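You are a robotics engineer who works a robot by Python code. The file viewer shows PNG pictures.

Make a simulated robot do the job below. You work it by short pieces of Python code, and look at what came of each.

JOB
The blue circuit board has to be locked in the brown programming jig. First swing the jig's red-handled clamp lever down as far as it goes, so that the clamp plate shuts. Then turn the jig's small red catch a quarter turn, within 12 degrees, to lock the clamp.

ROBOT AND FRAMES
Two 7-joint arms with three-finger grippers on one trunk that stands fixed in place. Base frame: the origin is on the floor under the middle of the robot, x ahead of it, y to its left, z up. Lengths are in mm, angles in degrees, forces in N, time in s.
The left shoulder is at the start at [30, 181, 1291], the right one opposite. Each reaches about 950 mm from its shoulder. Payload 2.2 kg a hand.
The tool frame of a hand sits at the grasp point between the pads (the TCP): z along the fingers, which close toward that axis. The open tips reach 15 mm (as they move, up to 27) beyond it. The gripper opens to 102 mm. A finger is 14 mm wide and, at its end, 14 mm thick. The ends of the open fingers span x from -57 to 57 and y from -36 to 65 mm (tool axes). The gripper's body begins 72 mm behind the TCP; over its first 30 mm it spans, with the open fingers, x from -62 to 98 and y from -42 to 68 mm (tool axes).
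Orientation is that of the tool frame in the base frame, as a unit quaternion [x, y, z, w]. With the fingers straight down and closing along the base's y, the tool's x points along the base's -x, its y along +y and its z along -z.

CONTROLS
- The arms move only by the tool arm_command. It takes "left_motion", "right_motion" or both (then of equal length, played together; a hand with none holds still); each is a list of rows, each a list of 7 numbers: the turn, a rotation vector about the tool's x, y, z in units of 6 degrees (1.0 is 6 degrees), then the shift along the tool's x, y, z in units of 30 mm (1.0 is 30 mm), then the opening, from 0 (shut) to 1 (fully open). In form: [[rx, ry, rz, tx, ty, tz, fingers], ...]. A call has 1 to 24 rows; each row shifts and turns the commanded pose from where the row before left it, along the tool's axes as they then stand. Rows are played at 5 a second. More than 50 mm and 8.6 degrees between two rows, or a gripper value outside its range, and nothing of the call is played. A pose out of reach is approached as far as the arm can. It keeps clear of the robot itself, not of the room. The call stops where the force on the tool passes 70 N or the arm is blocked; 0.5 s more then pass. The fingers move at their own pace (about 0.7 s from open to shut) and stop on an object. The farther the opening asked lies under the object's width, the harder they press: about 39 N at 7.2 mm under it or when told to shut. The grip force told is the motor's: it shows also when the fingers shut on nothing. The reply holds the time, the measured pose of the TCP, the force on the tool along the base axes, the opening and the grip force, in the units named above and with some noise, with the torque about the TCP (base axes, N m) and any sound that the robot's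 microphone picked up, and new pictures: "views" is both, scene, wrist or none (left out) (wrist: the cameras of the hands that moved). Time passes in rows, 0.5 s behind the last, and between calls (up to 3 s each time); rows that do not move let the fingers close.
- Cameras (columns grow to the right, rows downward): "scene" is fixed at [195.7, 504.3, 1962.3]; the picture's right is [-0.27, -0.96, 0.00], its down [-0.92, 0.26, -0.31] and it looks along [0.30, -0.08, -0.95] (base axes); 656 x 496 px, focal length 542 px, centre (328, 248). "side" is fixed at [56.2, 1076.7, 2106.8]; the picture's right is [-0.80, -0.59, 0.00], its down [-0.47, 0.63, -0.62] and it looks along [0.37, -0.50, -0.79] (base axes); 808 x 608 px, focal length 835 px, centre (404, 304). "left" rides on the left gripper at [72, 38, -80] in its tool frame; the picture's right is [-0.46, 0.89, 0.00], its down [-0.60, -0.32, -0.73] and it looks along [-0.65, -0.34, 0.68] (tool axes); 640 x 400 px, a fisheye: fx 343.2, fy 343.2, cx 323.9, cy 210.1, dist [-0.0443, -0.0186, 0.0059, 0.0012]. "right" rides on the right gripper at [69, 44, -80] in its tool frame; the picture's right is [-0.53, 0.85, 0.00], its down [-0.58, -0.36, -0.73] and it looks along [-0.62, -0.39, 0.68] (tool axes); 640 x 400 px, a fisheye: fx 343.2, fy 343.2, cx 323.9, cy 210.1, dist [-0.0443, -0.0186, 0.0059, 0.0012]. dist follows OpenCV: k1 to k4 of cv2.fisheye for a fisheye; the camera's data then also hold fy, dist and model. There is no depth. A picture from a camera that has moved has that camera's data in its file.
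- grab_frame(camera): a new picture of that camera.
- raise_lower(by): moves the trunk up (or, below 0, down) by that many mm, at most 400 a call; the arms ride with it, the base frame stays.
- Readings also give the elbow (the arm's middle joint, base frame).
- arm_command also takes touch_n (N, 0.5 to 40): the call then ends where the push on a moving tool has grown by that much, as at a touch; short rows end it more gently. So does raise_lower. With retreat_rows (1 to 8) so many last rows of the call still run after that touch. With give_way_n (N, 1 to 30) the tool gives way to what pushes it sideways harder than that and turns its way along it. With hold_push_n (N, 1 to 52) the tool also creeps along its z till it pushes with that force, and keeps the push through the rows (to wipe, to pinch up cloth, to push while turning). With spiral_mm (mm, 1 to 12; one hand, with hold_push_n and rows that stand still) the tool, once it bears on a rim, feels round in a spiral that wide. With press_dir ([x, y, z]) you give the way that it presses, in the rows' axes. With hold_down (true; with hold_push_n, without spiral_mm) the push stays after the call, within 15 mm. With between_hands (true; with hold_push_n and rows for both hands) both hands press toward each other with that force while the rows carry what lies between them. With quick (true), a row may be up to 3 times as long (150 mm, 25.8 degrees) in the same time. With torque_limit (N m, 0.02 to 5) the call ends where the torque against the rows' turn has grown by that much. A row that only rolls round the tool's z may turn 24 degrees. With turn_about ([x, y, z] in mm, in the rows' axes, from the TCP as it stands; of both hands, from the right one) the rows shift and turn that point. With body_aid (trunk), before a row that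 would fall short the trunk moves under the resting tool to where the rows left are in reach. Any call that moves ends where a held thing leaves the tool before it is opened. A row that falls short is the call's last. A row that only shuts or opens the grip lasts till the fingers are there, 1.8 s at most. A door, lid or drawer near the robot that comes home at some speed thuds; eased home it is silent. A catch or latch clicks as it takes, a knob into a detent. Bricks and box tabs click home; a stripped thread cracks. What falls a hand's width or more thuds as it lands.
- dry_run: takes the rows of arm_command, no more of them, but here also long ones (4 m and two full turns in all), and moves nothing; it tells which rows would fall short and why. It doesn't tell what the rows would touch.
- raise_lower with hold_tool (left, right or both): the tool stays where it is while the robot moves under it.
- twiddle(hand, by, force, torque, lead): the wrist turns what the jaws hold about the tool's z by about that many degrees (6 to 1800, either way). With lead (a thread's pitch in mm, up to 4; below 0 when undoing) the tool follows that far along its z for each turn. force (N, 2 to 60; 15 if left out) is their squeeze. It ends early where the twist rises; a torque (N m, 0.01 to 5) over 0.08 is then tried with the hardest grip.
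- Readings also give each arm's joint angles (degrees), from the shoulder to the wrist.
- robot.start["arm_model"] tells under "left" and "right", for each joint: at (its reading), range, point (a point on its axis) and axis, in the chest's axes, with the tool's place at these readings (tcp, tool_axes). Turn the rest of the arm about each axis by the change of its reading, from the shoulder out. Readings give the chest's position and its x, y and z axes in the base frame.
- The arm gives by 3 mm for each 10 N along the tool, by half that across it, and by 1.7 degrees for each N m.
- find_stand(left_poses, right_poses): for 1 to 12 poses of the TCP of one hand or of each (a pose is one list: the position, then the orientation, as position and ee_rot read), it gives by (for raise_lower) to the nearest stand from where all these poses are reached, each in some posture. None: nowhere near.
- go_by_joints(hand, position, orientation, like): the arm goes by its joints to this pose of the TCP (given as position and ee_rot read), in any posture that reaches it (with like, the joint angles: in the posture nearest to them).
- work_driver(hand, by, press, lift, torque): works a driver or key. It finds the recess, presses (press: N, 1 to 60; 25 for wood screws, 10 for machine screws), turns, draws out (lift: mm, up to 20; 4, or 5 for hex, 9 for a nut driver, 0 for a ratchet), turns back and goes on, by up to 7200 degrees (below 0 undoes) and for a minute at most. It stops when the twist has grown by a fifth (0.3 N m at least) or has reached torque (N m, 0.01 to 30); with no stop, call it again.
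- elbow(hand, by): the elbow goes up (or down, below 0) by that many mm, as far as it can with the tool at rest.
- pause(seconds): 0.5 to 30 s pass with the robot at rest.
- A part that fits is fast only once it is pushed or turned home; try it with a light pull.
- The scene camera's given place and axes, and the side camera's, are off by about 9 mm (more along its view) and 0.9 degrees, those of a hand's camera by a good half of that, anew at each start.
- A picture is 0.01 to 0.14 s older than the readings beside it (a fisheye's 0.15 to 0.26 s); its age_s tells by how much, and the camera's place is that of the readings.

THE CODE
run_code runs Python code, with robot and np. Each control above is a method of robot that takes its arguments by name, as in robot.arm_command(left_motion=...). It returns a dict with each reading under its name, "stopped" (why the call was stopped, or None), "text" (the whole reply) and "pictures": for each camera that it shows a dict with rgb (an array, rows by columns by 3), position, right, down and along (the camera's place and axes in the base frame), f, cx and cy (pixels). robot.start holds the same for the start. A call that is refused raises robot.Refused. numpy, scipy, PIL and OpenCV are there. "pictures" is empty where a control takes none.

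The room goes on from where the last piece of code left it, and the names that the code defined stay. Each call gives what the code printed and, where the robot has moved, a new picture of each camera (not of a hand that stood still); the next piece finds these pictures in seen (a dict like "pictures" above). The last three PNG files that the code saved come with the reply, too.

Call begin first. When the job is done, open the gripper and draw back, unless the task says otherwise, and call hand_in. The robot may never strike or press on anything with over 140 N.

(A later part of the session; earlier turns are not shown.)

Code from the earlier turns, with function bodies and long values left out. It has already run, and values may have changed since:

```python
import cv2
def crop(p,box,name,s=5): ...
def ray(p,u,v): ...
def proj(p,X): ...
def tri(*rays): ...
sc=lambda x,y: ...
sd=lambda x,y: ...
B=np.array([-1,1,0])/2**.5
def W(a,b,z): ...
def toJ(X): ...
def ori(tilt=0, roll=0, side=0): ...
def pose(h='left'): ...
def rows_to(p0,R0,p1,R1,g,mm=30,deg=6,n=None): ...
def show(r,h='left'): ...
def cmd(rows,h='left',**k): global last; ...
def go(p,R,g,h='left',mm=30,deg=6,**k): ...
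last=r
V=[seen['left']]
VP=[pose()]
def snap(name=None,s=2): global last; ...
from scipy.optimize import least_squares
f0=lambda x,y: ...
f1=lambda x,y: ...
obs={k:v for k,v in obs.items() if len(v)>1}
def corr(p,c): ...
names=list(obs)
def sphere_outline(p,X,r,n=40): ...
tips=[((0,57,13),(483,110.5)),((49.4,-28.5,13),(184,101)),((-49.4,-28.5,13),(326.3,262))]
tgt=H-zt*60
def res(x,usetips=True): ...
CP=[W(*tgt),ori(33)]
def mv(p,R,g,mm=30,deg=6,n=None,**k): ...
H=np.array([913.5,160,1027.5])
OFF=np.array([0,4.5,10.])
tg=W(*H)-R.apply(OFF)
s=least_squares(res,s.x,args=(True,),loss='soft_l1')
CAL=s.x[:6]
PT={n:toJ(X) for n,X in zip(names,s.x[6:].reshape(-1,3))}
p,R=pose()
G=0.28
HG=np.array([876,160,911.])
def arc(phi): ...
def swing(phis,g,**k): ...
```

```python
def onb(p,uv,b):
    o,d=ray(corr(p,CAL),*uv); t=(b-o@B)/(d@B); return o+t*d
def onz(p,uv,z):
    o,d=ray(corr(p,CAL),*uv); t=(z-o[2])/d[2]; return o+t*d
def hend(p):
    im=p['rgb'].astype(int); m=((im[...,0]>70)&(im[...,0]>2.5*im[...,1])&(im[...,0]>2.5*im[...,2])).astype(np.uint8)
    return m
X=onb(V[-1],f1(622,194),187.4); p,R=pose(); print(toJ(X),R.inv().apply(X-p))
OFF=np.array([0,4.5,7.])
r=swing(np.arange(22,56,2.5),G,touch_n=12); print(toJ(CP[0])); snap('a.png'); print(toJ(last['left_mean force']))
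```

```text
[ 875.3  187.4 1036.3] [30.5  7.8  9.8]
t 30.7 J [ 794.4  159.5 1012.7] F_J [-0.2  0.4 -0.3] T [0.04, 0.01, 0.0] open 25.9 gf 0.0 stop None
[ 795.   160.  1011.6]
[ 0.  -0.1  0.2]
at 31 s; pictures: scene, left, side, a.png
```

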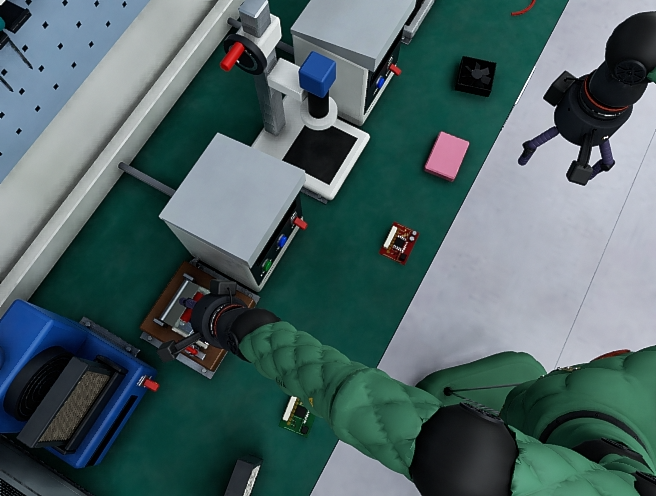

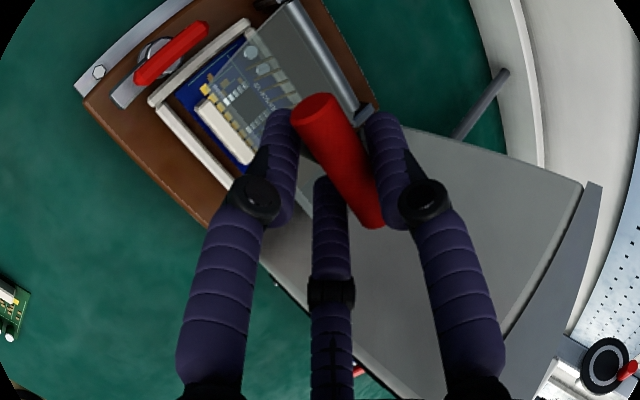

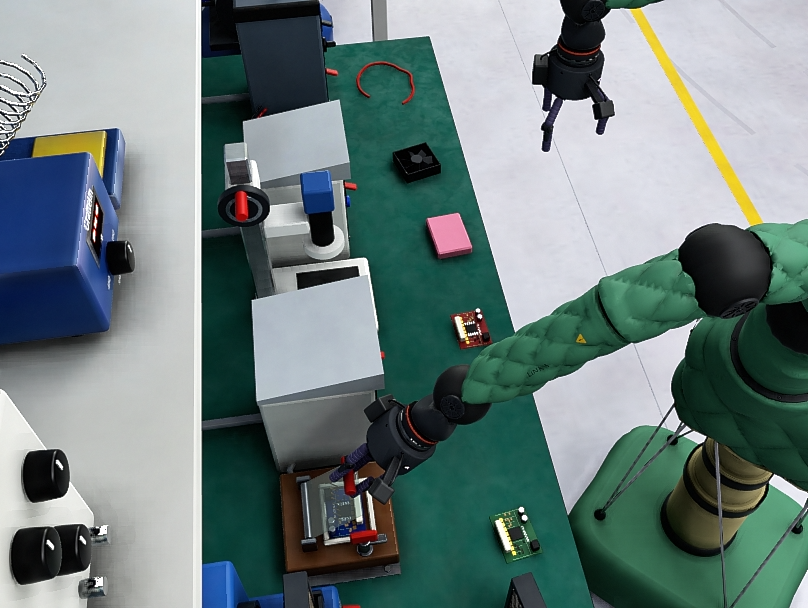

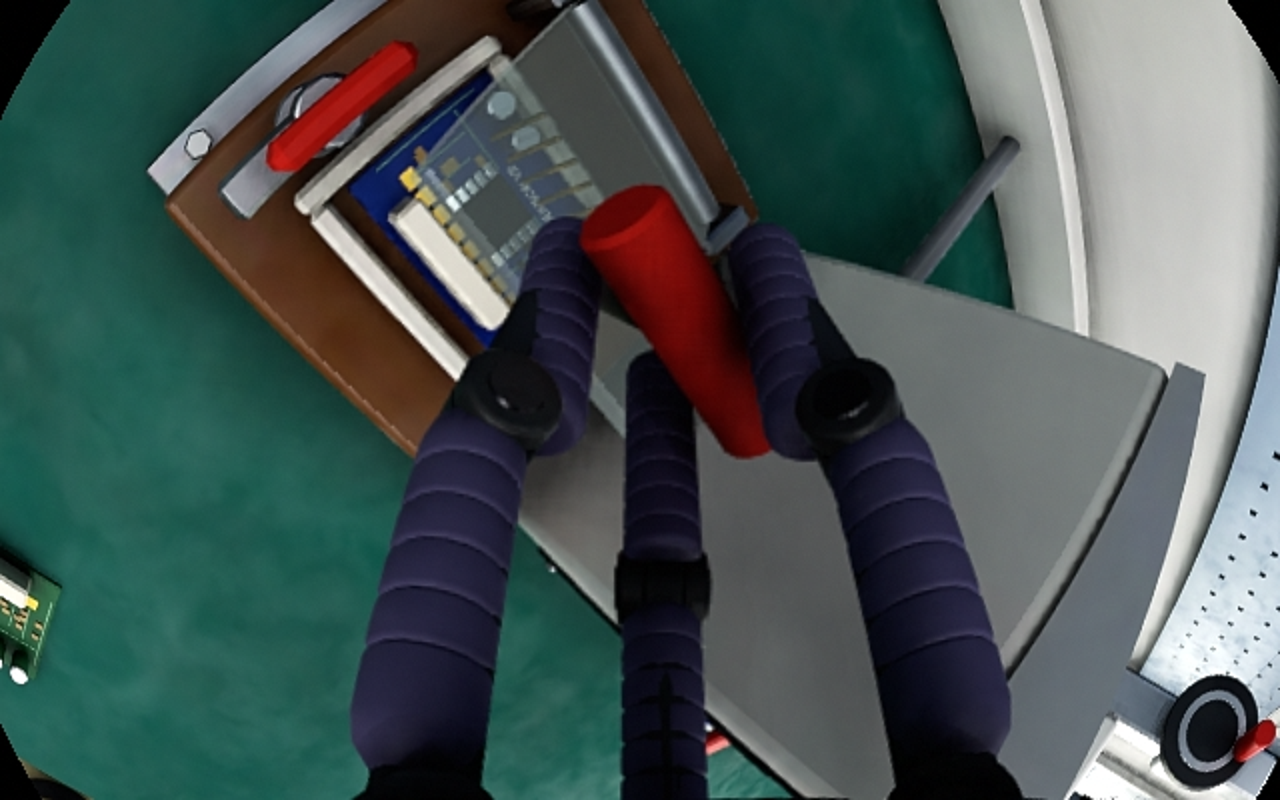

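```python
X=onb(V[-1],f1(626,218),187.4); p,R=pose(); print(toJ(X),R.inv().apply(X-p))
r=swing(np.arange(57,80.1,2.3),G,touch_n=8); print(toJ(CP[0])); snap('a.png'); print(toJ(last['left_mean force']))
if not r['stopped']:
    r=swing(np.arange(81,90.1,1),G,touch_n=8); print(toJ(CP[0])); print(r['text']); snap('b.png'); print(toJ(last['left_mean force']))
```

```text
[ 803.1  187.4 1013.8] [27.9  7.4  4.8]
t 34.2 J [759.9 157.5 971.5] F_J [ 0.4  1.1 -0.5] T [-0.02, 0.01, 0.0] open 25.9 gf 0.0 stop None
[759.7 160.  970.1]
[-0.4  0.3 -0.6]
t 37.2 J [752.2 159.2 954.2] F_J [ 2.5 -1.5  2.2] T [0.01, -0.03, 0.02] open 26.2 gf 1.4 stop None
[751.4 160.  950.3]
clock: 37.2
left_position: [419.3, 644.5, 954.2]
left_ee_rot: [0.356, 0.854, 0.35, 0.144]
left_wrist_force: [2.8, 0.7, 2.2]
left_torque: [0.03, -0.01, 0.02]
left_opening: 26.2
left_gripper_force: 1.4
left_joint angles: [52.2, -20.7, 96.3, 43.3, -68.3, 2.4, -36.7]
left_elbow: [106.1, 334.7, 1332.6]
right_position: [491.5, 59.1, 1211.0]
right_ee_rot: [0.0, 1.0, -0.001, -0.002]
right_wrist_force: [-0.8, 0.2, -0.2]
right_torque: [0.01, -0.01, 0.0]
right_opening: 99.8
right_gripper_force: 0.1
right_joint angles: [-34.0, 25.6, 15.1, 78.1, -17.3, 73.5, 40.7]
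right_elbow: [220.1, -154.1, 1506.0]
left joints allow a turn about the tool's z of: [230.0, -200.0]
trunk travel left (down, up): [-275.0, 265.0]
chest position: [2.7, 0.5, 1191.6]
chest axes: [[1.0, -0.0001, -0.0025], [0.0001, 1.0, -0.0017], [0.0025, 0.0017, 1.0]]
heard: click
[ 2.5 -1.5  2.1]
at 38 s; pictures: scene, left, side, a.png, b.png
```

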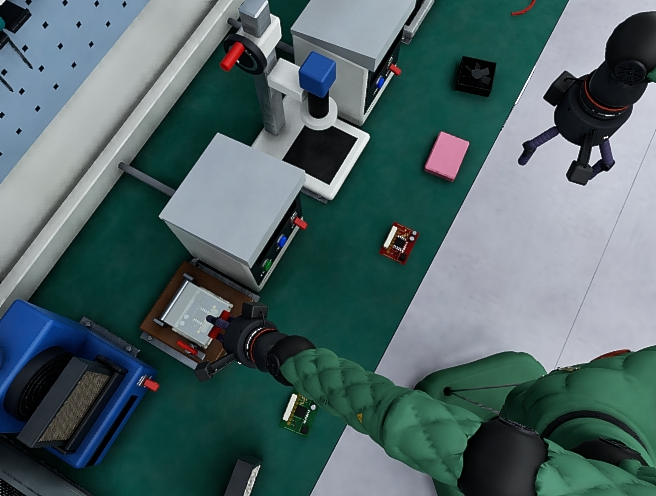

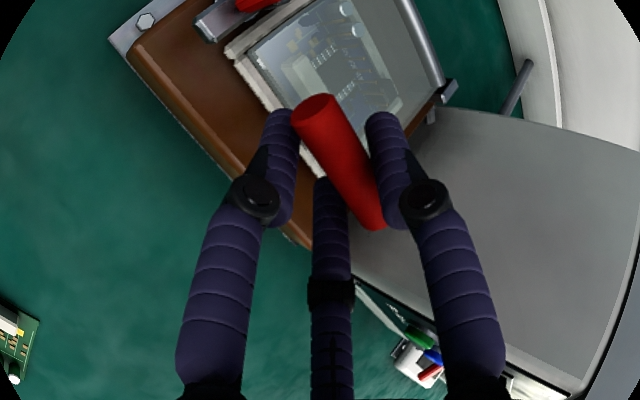

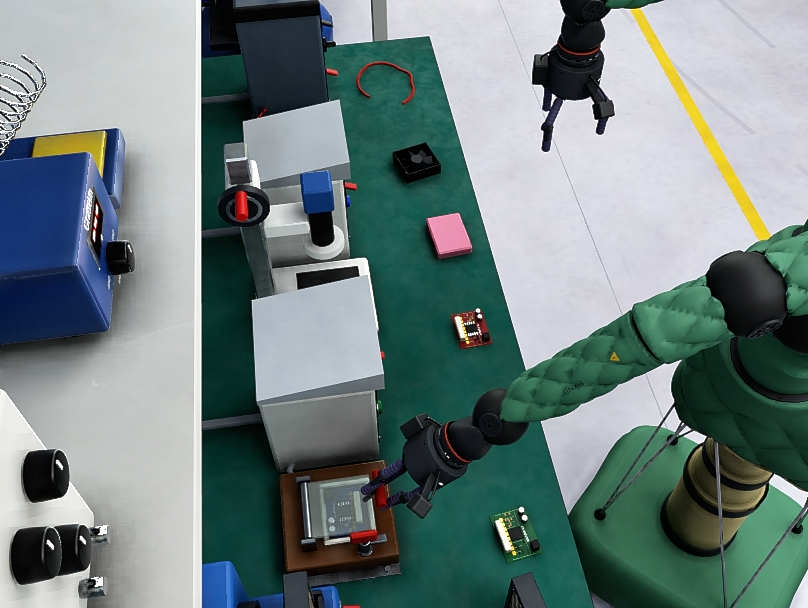

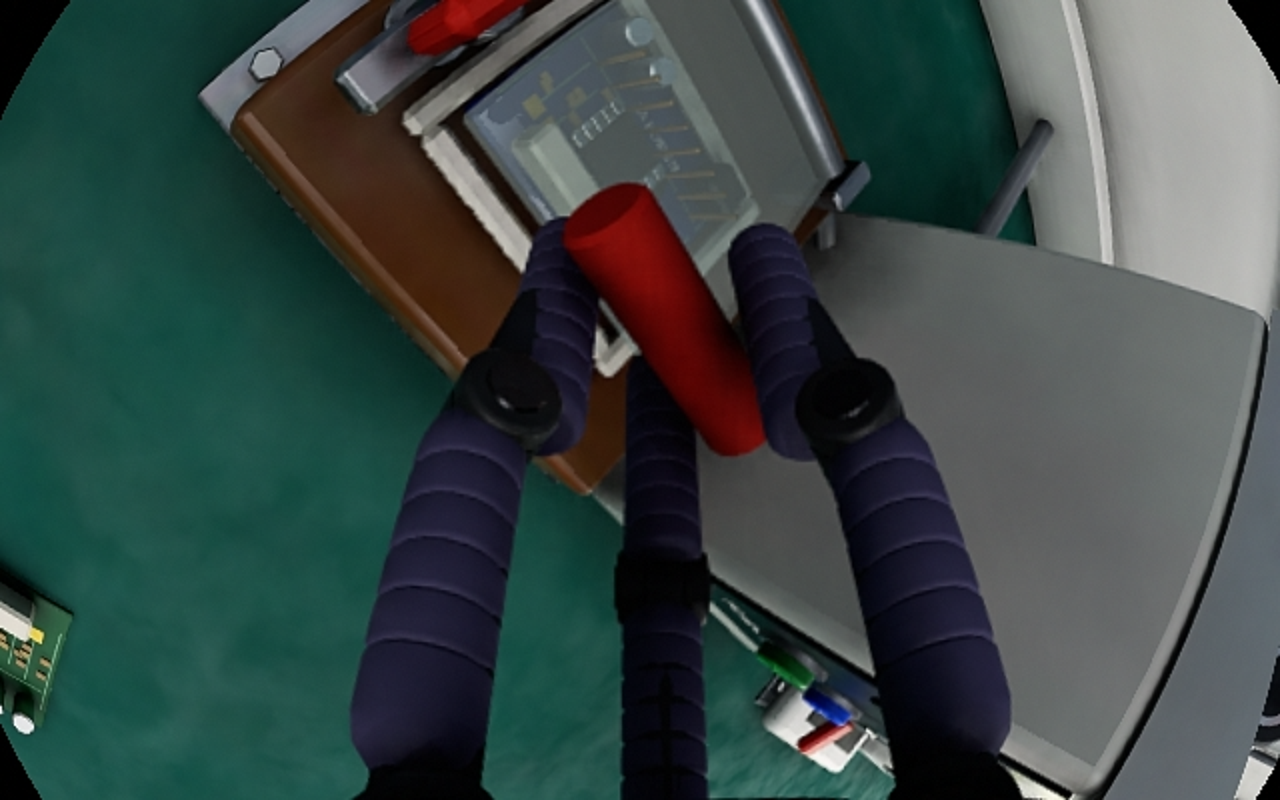

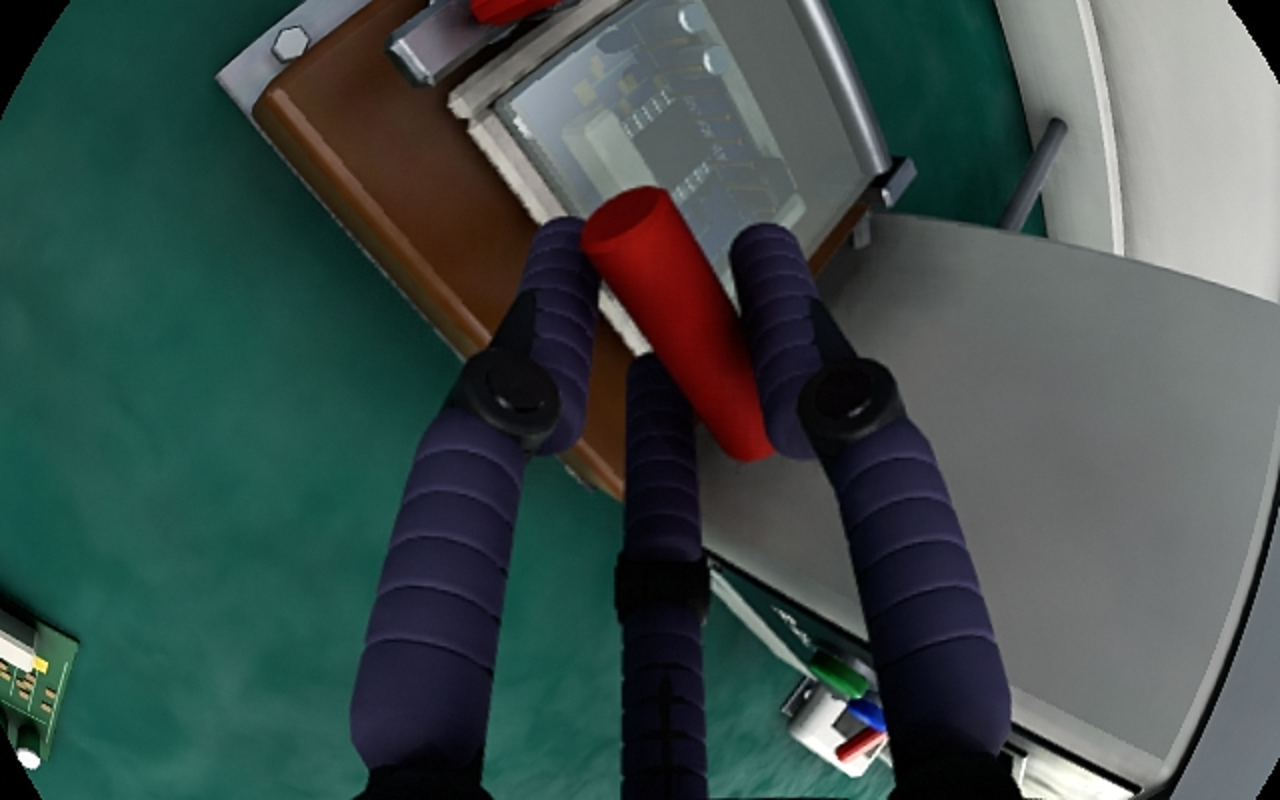

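```python
X=onb(V[-1],f1(626,219),187.4); p,R=pose(); print(toJ(X),R.inv().apply(X-p))
r=swing(np.arange(90.5,94.1,0.5),G,touch_n=8); print(toJ(CP[0])); print(r['text']); snap('b.png'); print(toJ(last['left_mean force']))
```

```text
[762.  187.4 955.2] [28.2  7.6  6.1]
t 40.1 J [754.5 161.1 952.1] F_J [ 2.3 -0.8  1.5] T [0.03, -0.03, 0.01] open 26.4 gf 1.6 stop stopped in row 8 (left hand): the force on the tool changed by as much as was asked; the commanded pose now lies on the row's line, as far along as the tool got
[754.5 161.1 952.1]
clock: 40.1
left_position: [419.6, 647.4, 952.1]
left_ee_rot: [0.352, 0.852, 0.358, 0.151]
left_wrist_force: [2.2, 1.0, 1.5]
left_torque: [0.04, 0.0, 0.01]
left_opening: 26.4
left_gripper_force: 1.6
left_joint angles: [52.6, -20.8, 95.9, 44.2, -108.4, 1.6, 3.5]
left_elbow: [103.9, 340.7, 1332.7]
right_position: [491.1, 59.2, 1211.1]
right_ee_rot: [0.0, 1.0, -0.001, -0.002]
right_wrist_force: [0.1, 0.3, 0.1]
right_torque: [0.01, -0.04, -0.02]
right_opening: 99.8
right_gripper_force: 0.0
right_joint angles: [-34.1, 25.9, 14.1, 78.5, -17.2, 73.7, 40.7]
right_elbow: [221.2, -159.3, 1503.2]
left joints allow a turn about the tool's z of: [230.0, -190.0]
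trunk travel left (down, up): [-273.0, 267.0]
chest position: [3.5, 2.2, 1188.7]
chest axes: [[1.0, 0.0001, -0.0025], [-0.0001, 1.0, -0.0018], [0.0025, 0.0018, 1.0]]
stopped in row 8 (left hand): the force on the tool changed by as much as was asked; the commanded pose now lies on the row's line, as far along as the tool got
[ 3.  -0.5  0.9]
at 41 s; pictures: scene, side, b.png
```

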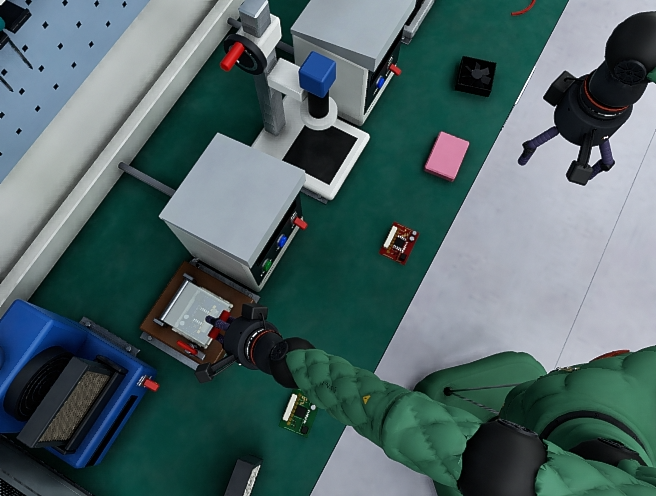

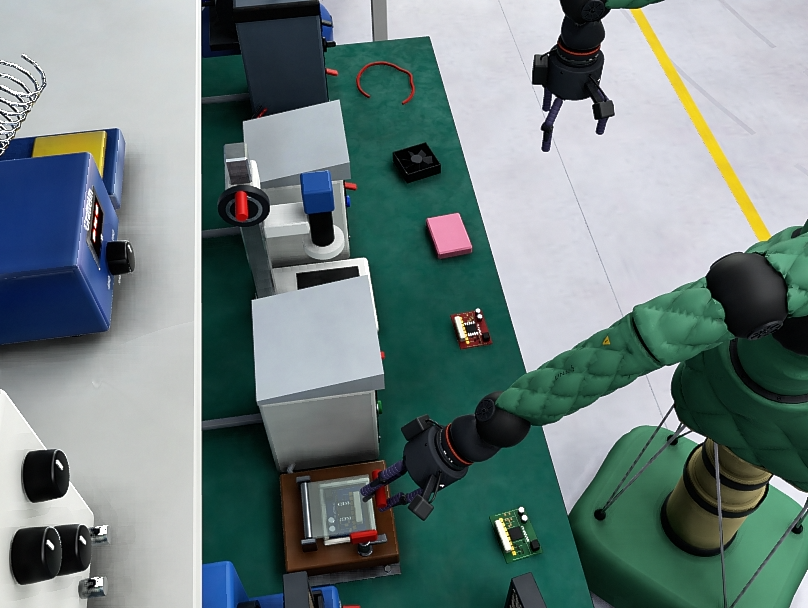

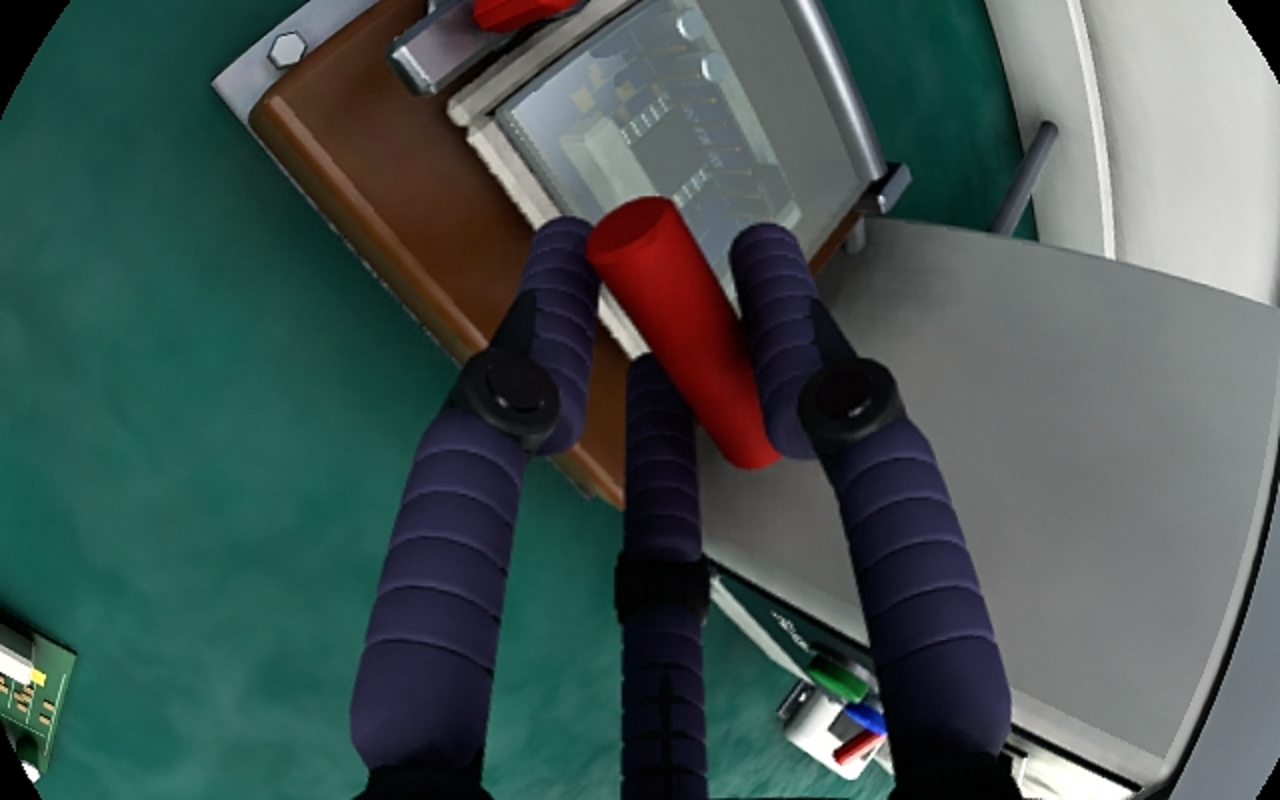

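```python
X=onb(V[-1],f1(630,229),187.4); p,R=pose(); print(toJ(X),R.inv().apply(X-p))
cmd([[0,0,0,0,0,0,0.5]]*4)
p,R=CP
r=mv(p+R.apply([0,0,-45]),R,0.5,mm=6,touch_n=8); print(r['left_joint angles'])
if not r['stopped']:
    r=mv(W(715,185,1030),ori(25),1.0,mm=20,deg=4); print(r['text'])
    snap('a.png')
```

```text
[760.5 187.4 956. ] [26.4  7.2  2.1]
t 42.1 J [750.3 158.9 952.1] F_J [0.4 0.2 0.8] T [-0.01, -0.01, 0.0] open 48.6 gf 0.0 stop None
t 44.5 J [720.9 160.2 984.4] F_J [-0.6 -0.1 -0.3] T [-0.0, -0.03, -0.02] open 48.5 gf 0.1 stop None
[52.1, -31.6, 94.5, 57.0, -107.4, 2.5, 2.5]
t 46.6 J [ 712.1  182.8 1030.7] F_J [ 0.5 -0.2 -0.5] T [0.01, -0.01, -0.03] open 99.8 gf 0.0 stop None
clock: 46.6
left_position: [374.3, 632.8, 1030.7]
left_ee_rot: [0.372, 0.903, 0.199, 0.081]
left_wrist_force: [0.5, 0.2, -0.5]
left_torque: [0.01, 0.0, -0.03]
left_opening: 99.8
left_gripper_force: 0.0
left_joint angles: [51.1, 20.3, -9.8, 116.0, -33.3, 14.9, -69.8]
left_elbow: [116.7, 401.8, 1484.7]
right_position: [491.3, 59.1, 1211.0]
right_ee_rot: [0.0, 1.0, -0.001, -0.002]
right_wrist_force: [0.3, -0.1, 0.6]
right_torque: [0.04, 0.01, -0.02]
right_opening: 99.8
right_gripper_force: 0.0
right_joint angles: [-34.0, 25.9, 14.1, 78.5, -17.2, 73.7, 40.7]
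right_elbow: [219.9, -158.4, 1505.2]
left joints allow a turn about the tool's z of: [100.0, -240.0]
trunk travel left (down, up): [-274.0, 266.0]
chest position: [3.5, 2.5, 1188.8]
chest axes: [[1.0, 0.0, -0.0025], [0.0, 1.0, -0.002], [0.0025, 0.002, 1.0]]
at 47 s; pictures: scene, left, side, a.png
```

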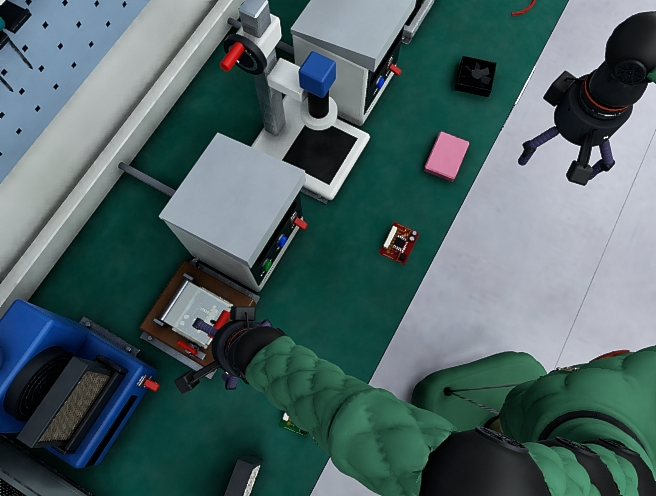

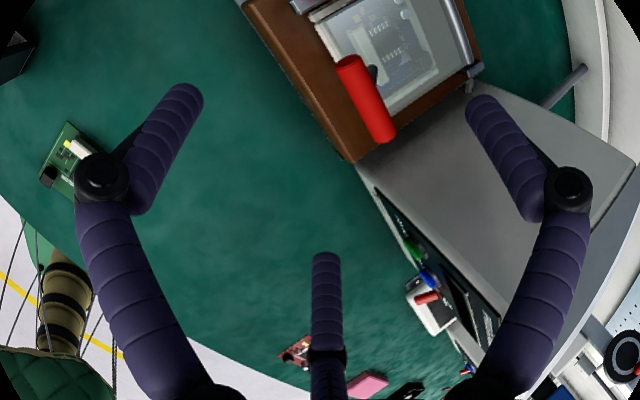

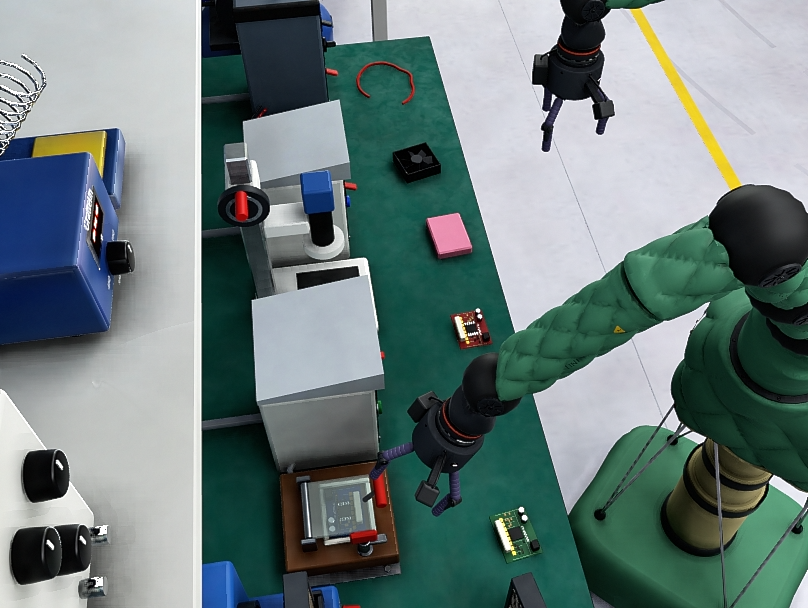

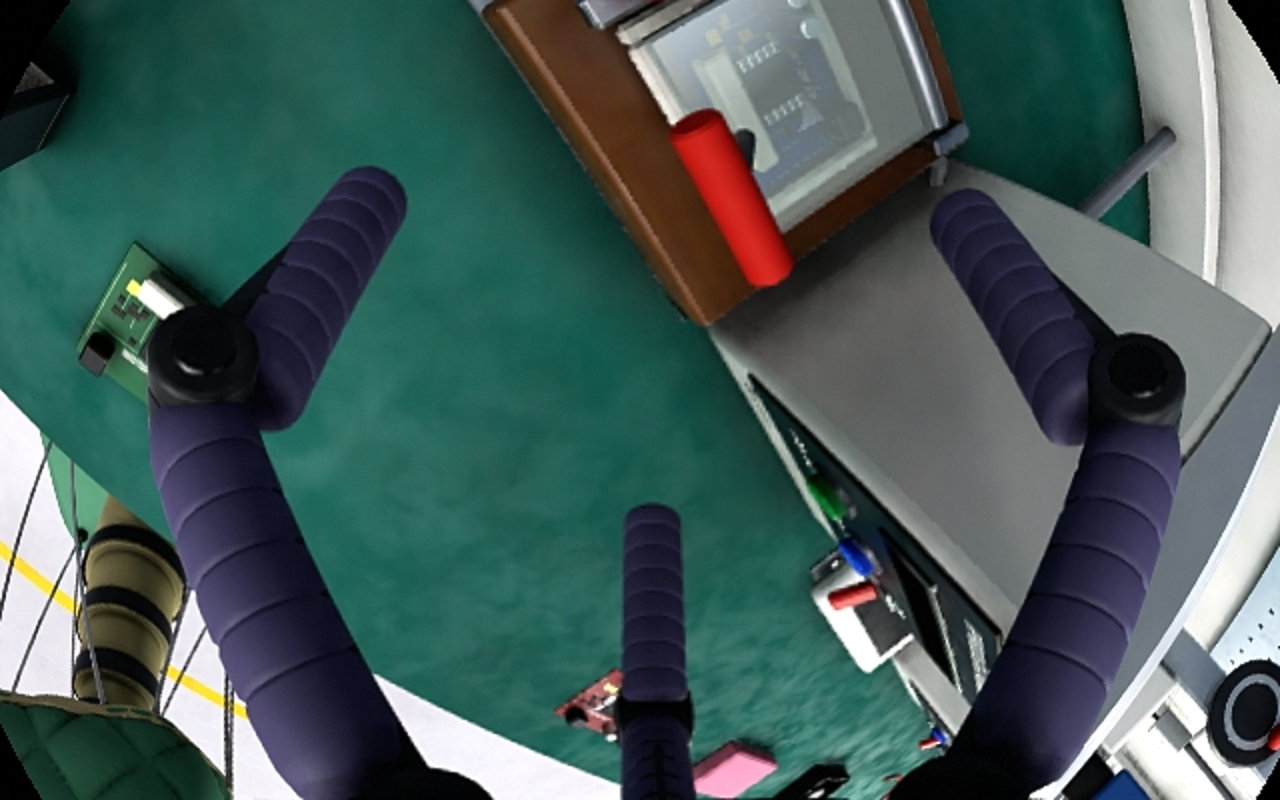

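```python
r=robot.raise_lower(by=-70,hold_tool='left'); last=r; show(r)
rows=rows_to(CP[0],CP[1],W(780,215,1030),ori(0,-30),0.6,mm=20,deg=5)
p1,R1=W(790,226,955),ori(0,-90)
rows2=rows_to(W(780,215,1030),ori(0,-30),p1,R1,0.6,n=2)+rows_to(p1,R1,p1,ori(0,-180),0.6,n=3)
print(robot.dry_run(left_motion=rows+rows2)['text'])
r=mv(W(780,215,1030),ori(0,-30),0.6,mm=20,deg=5); print(r['left_joint angles']); snap('a.png')
r=mv(W(790,226,1010),ori(0,-90),0.6,mm=20,deg=6); print(r['left_joint angles']); snap('b.png')
r=mv(W(790,226,1010),ori(0,-180),0.6,mm=20,deg=6); print(r['left_joint angles']); snap('c.png')
print(len(V))
```

```text
t 49.0 J [ 712.6  181.2 1032. ] F_J [ 0.2 -1.1 -0.5] T [-0.02, -0.02, 0.04] open 99.8 gf 0.0 stop None
every row is in reach
t 51.6 J [ 776.9  212.3 1030.5] F_J [-0.  -0.8 -0.3] T [0.01, 0.04, 0.03] open 58.9 gf 0.0 stop None
[49.9, 37.2, -14.1, 72.4, -13.8, 69.4, -61.7]
t 54.8 J [ 786.3  224.  1008.7] F_J [0.  0.7 0.1] T [-0.02, -0.02, 0.0] open 58.9 gf 0.1 stop None
[51.2, 39.7, -12.5, 68.6, -13.6, 69.2, -3.0]
t 59.1 J [ 789.4  223.4 1010.7] F_J [ 0.1 -0.4 -0.5] T [-0.01, -0.01, -0.01] open 58.9 gf 0.2 stop None
[51.1, 38.6, -10.4, 67.5, -14.0, 69.0, 87.5]
15
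at 60 s; pictures: scene, right, left, side, a.png, b.png, c.png
```

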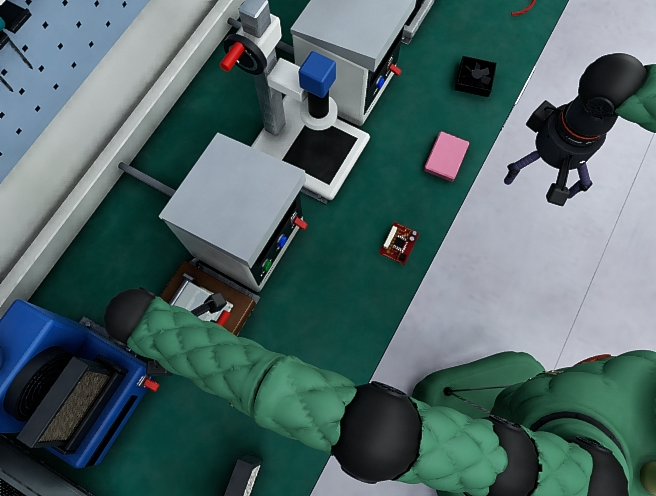

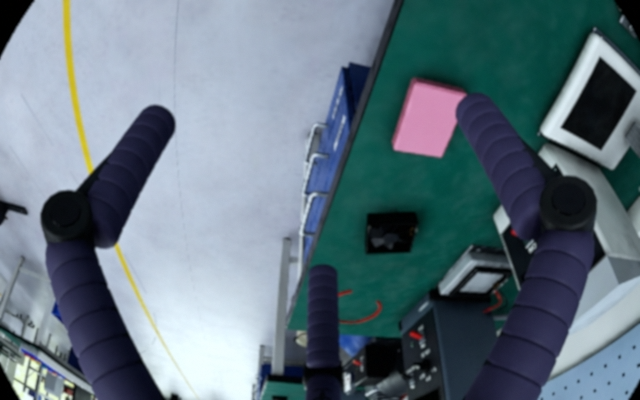

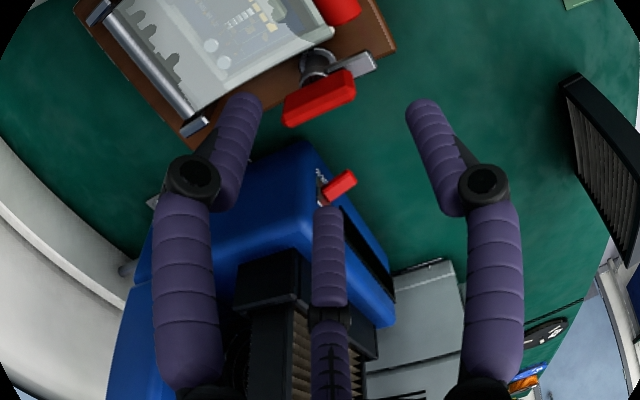

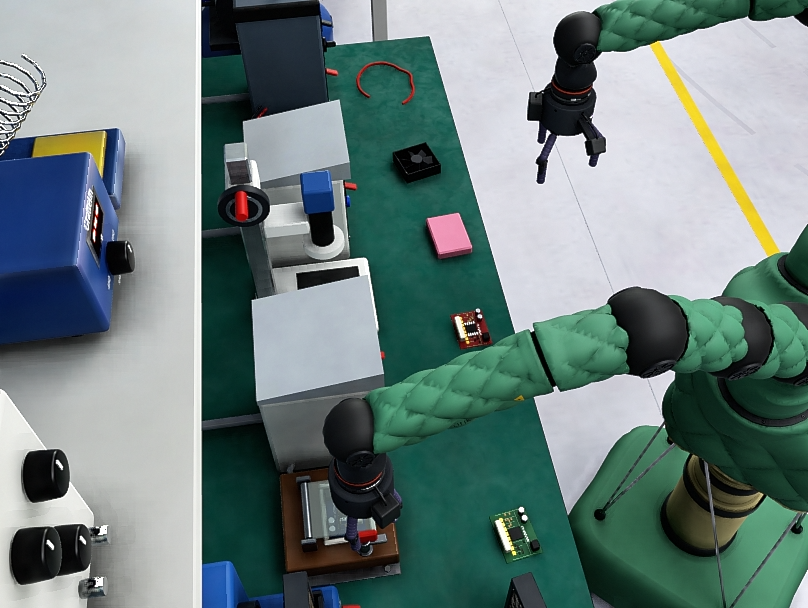

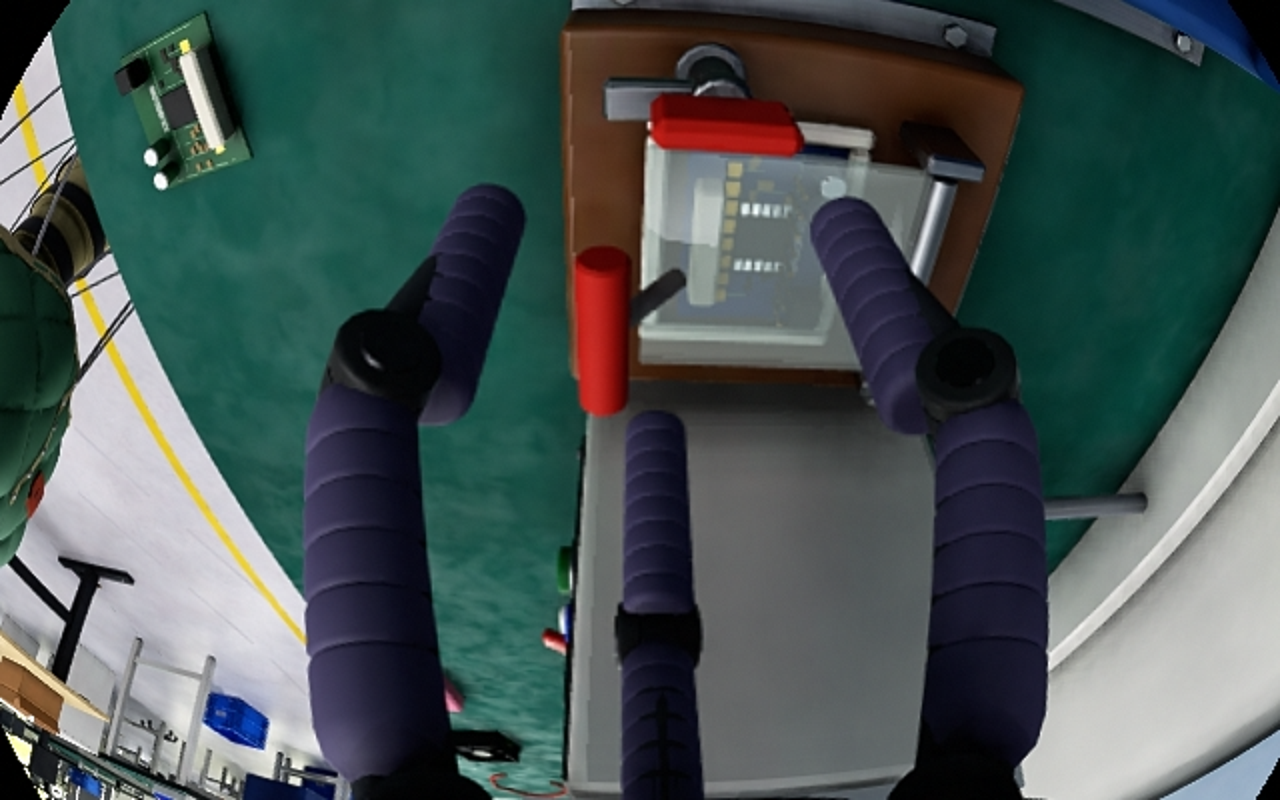

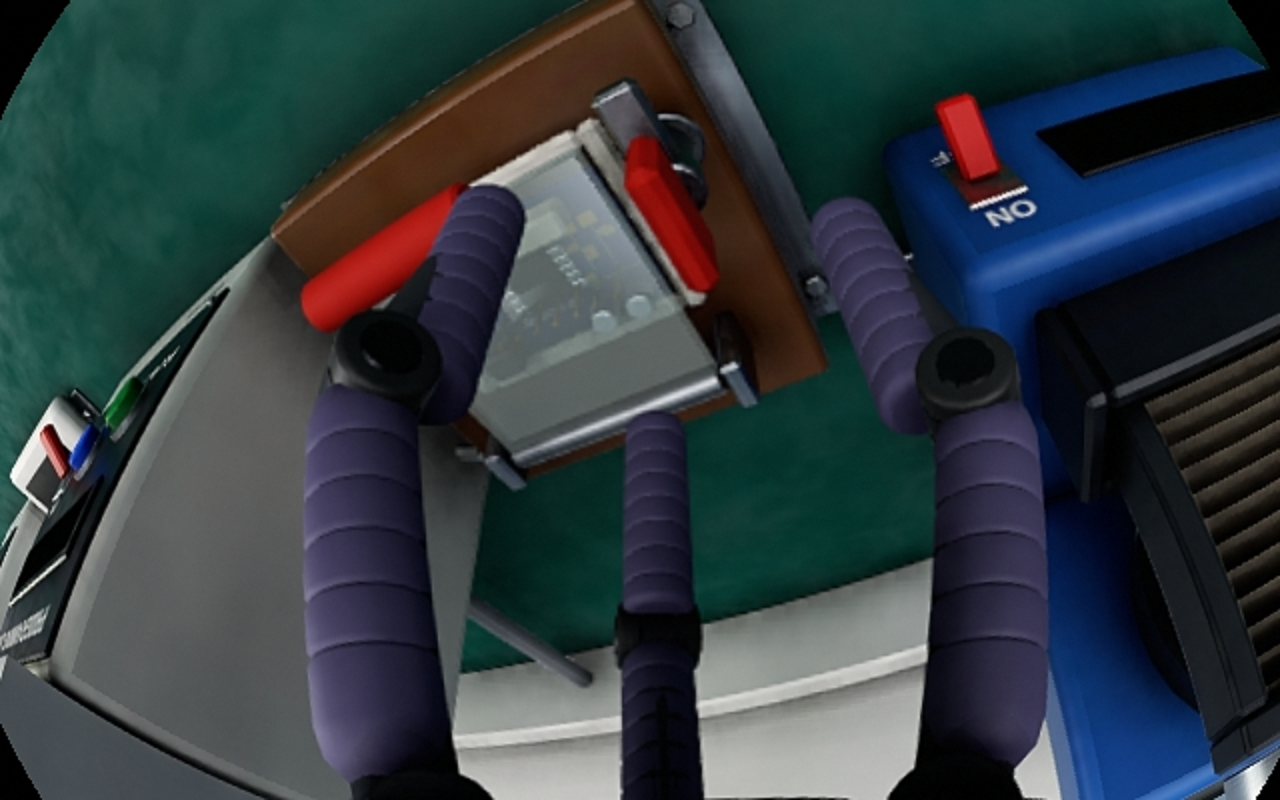

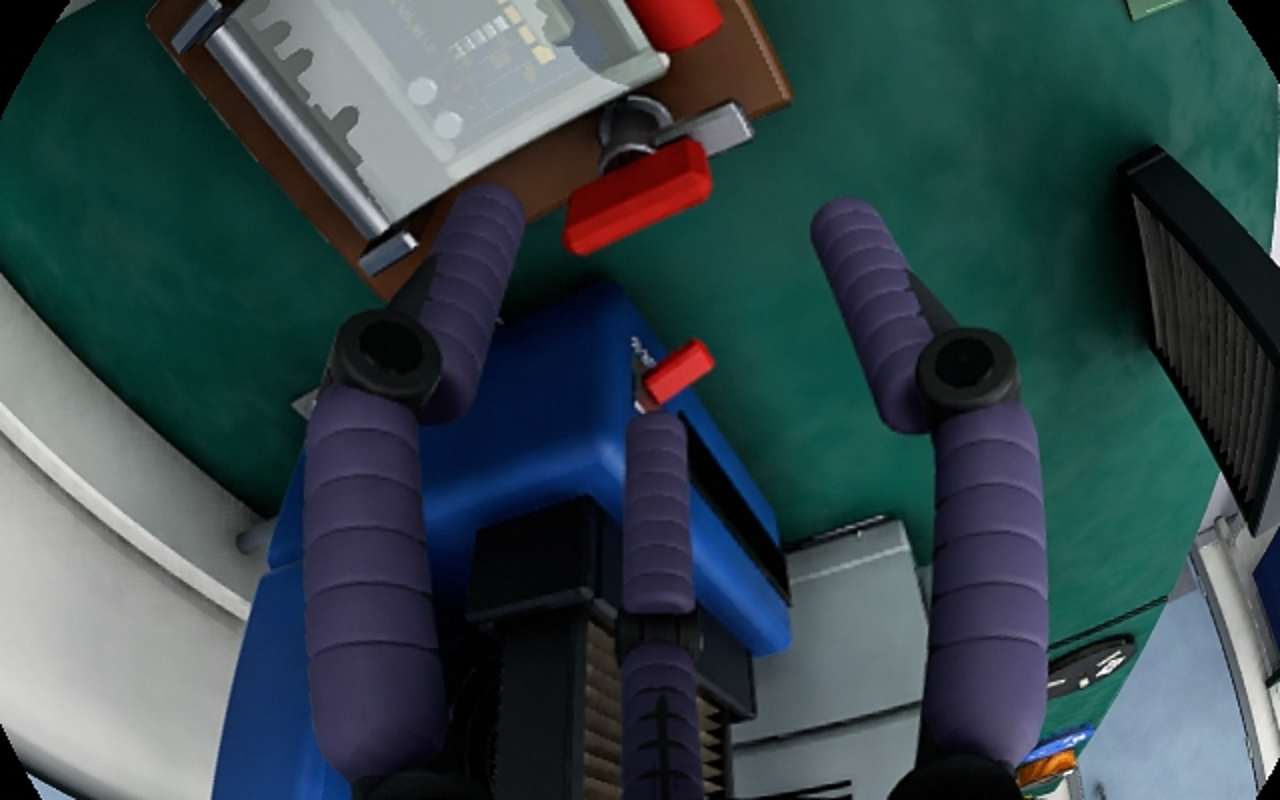

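```python
add={12:{'bolt_bn':(956,35),'cap1':(833,187),'hinge_n':(952,167),'base_fn':(565,32),'tongue_f':(606,120)},
13:{'bolt_fn':(681,14),'bolt_bn':(815,287),'cap1':(638,306),'cap2':(603,321),'hinge_n':(739,384),'base_ff':(273,235),'tongue_f':(596,107)},
14:{'cap1':(447,125),'cap2':(422,91),'hinge_n':(390,254),'base_fn':(790,100)}}
for i,d in add.items():
    for n,uv in d.items(): obs[n][i]=f1(*uv)
NV=len(V)
def res2(x):
    c=x[:6]; dp=x[-3*NV:].reshape(-1,3); r=[c[:3]/4,c[3:]/0.6,dp.ravel()/0.8]; Vs=[corr(p,c) for p in V[:NV]]
    for q,d in zip(Vs,dp): q['position']=q['position']+d
    for n,X in zip(names,x[6:-3*NV].reshape(-1,3)):
        for i,uv in obs[n].items(): r.append((proj(Vs[i],X)-uv)/0.8)
    for t,uv in tips: r.append((proj(Vs[2],VP[2][0]+VP[2][1].apply(t))-uv)/3)
    return np.concatenate(r)
s2=least_squares(res2,np.r_[s.x,np.zeros(3*NV)],loss='soft_l1')
CAL=s2.x[:6];DP=s2.x[-3*NV:].reshape(-1,3);print(np.round(CAL,2).tolist(),np.sqrt(np.mean(s2.fun**2)),s2.fun[-6:]*3)
PT={n:toJ(X) for n,X in zip(names,s2.x[6:-3*NV].reshape(-1,3))}
for n in names: print(n,PT[n])
def cam(i):
    q=corr(V[i],CAL)
    if i<NV: q['position']=q['position']+DP[i]
    return q
def redmask(p,X):
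    im=p['rgb'].astype(int); m=((im[...,0]>45)&(im[...,0]>2.6*im[...,1])&(im[...,0]>2.6*im[...,2])).astype(np.uint8)
    n,l,st,ce=cv2.connectedComponentsWithStats(m); uv=proj(p,X)
    k=min([k for k in range(1,n) if st[k,4]>100],key=lambda k:np.linalg.norm(ce[k]-uv))
    return l==k
dirs=np.stack([np.cos(np.linspace(0,2*np.pi,24,endpoint=False)),np.sin(np.linspace(0,2*np.pi,24,endpoint=False))],1)
def support(i):
    m=redmask(cam(i),W(790,226,942)); pts=np.argwhere(m)[:,::-1]+0.5
    return (pts@dirs.T).max(0)+0.4
def wingpts(w):
    c=w[:3];yaw=np.radians(w[3]);h=w[4:7];ch=w[7];P=[]
    for sx in(-1,1):
      for sy in(-1,1):
        for sz in(-1,1):
          for k in range(3):
            v=h-ch; v=v.copy(); v[k]=h[k]; v=v*[sx,sy,sz]
            P.append(W(*(c+[v[0]*np.cos(yaw)-v[1]*np.sin(yaw),v[0]*np.sin(yaw)+v[1]*np.cos(yaw),v[2]])))
    return P
def fitwing(ids,w0,free=None):
    SU={i:support(i) for i in ids}; CC={i:cam(i) for i in ids}
    free=list(range(8)) if free is None else free
    def f(y):
        w=np.array(w0,float);w[free]=y;P=wingpts(w)
        return np.concatenate([(np.array([proj(CC[i],X) for X in P])@dirs.T).max(0)-SU[i] for i in ids])
    o=least_squares(f,np.array(w0,float)[free],loss='soft_l1'); w=np.array(w0,float);w[free]=o.x
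    print(w,'rms',np.sqrt((o.fun.reshape(len(ids),-1)**2).mean(1))); return w
w0=[790,226,942,0,20,4,8,2]
WG=fitwing([0,2,4,5,6,7,12,13,14],w0)
fitwing([12,13,14],w0)
```

```text
[-3.0, 2.58, -0.84, 0.21, 0.03, 0.44] 0.6003853183824087 [-0.3  5.2  6.9  3.7  2.8 -0.6]
nest_ff [775.4 113.  894.2]
nest_bf [854.1 112.9 894.7]
nest_bn [854.8 209.1 892.5]
nest_fn [774.8 208.5 892.9]
base_ff [747.1  83.1 887.7]
base_fn [746.7 239.2 885.5]
bolt_fn [765.  247.2 855.1]
bolt_bn [895.8 247.2 856.6]
cap1 [840.5 190.4 901. ]
cap2 [840.4 176.6 901. ]
h_near [ 915.2  187.7 1025.9]
h_far [ 915.   133.5 1025.2]
plate_near [ 874.6  204.6 1011.5]
plate_far [ 873.   118.2 1013. ]
tongue_n [762.1 229.5 919.7]
tongue_f [762.8 219.9 923.9]
hinge_n [877.1 211.5 916.2]
pin_n [855.3 188.2 958.5]
[795.3 224.7 936.7  -0.3  20.1   4.5  12.7   3. ] rms [0.6 0.6 1.3 3.4 1.8 1.4 0.9 1.4 1. ]
[795.4 225.2 935.7   0.2  20.1   4.5  12.9   2.9] rms [0.6 0.7 0.7]
at 60 s; pictures: none, as the robot has not moved
```

```python
CA=np.array([795.3,225.0])
Rg=ori(0,-90)
r=mv(W(796.5,223.5,1000),Rg,0.44,mm=20,deg=7); 
r=mv(W(796.5,223.5,958),Rg,0.44,mm=6,touch_n=4); snap('a.png'); show(last)
print(np.degrees((Rg.inv()*pose()[1]).as_rotvec()))
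w=fitwing([len(V)-1],WG,[0,1,3]); p,R=pose(); print(R.inv().apply(W(*w[:3])-p))
```

```text
t 62.8 J [ 793.9  220.3 1000.2] F_J [-0.4 -0.3 -0.1] T [0.01, -0.01, 0.01] open 42.7 gf 0.1 stop None
t 64.9 J [794.1 219.3 957.5] F_J [ 0.1 -0.8 -0.8] T [0.0, 0.0, 0.01] open 42.7 gf 0.0 stop None
t 65.5 J [794.1 219.5 957.5] F_J [ 0.3 -0.1  0. ] T [-0.01, -0.01, -0.02] open 42.7 gf 0.1 stop None
[-0.4  0.4 -0.3]
[795.6 225.4 936.7  -0.7  20.1   4.5  12.7   3. ] rms [0.9]
[-1.7  5.8 20.9]
at 66 s; pictures: scene, left, side, a.png
```

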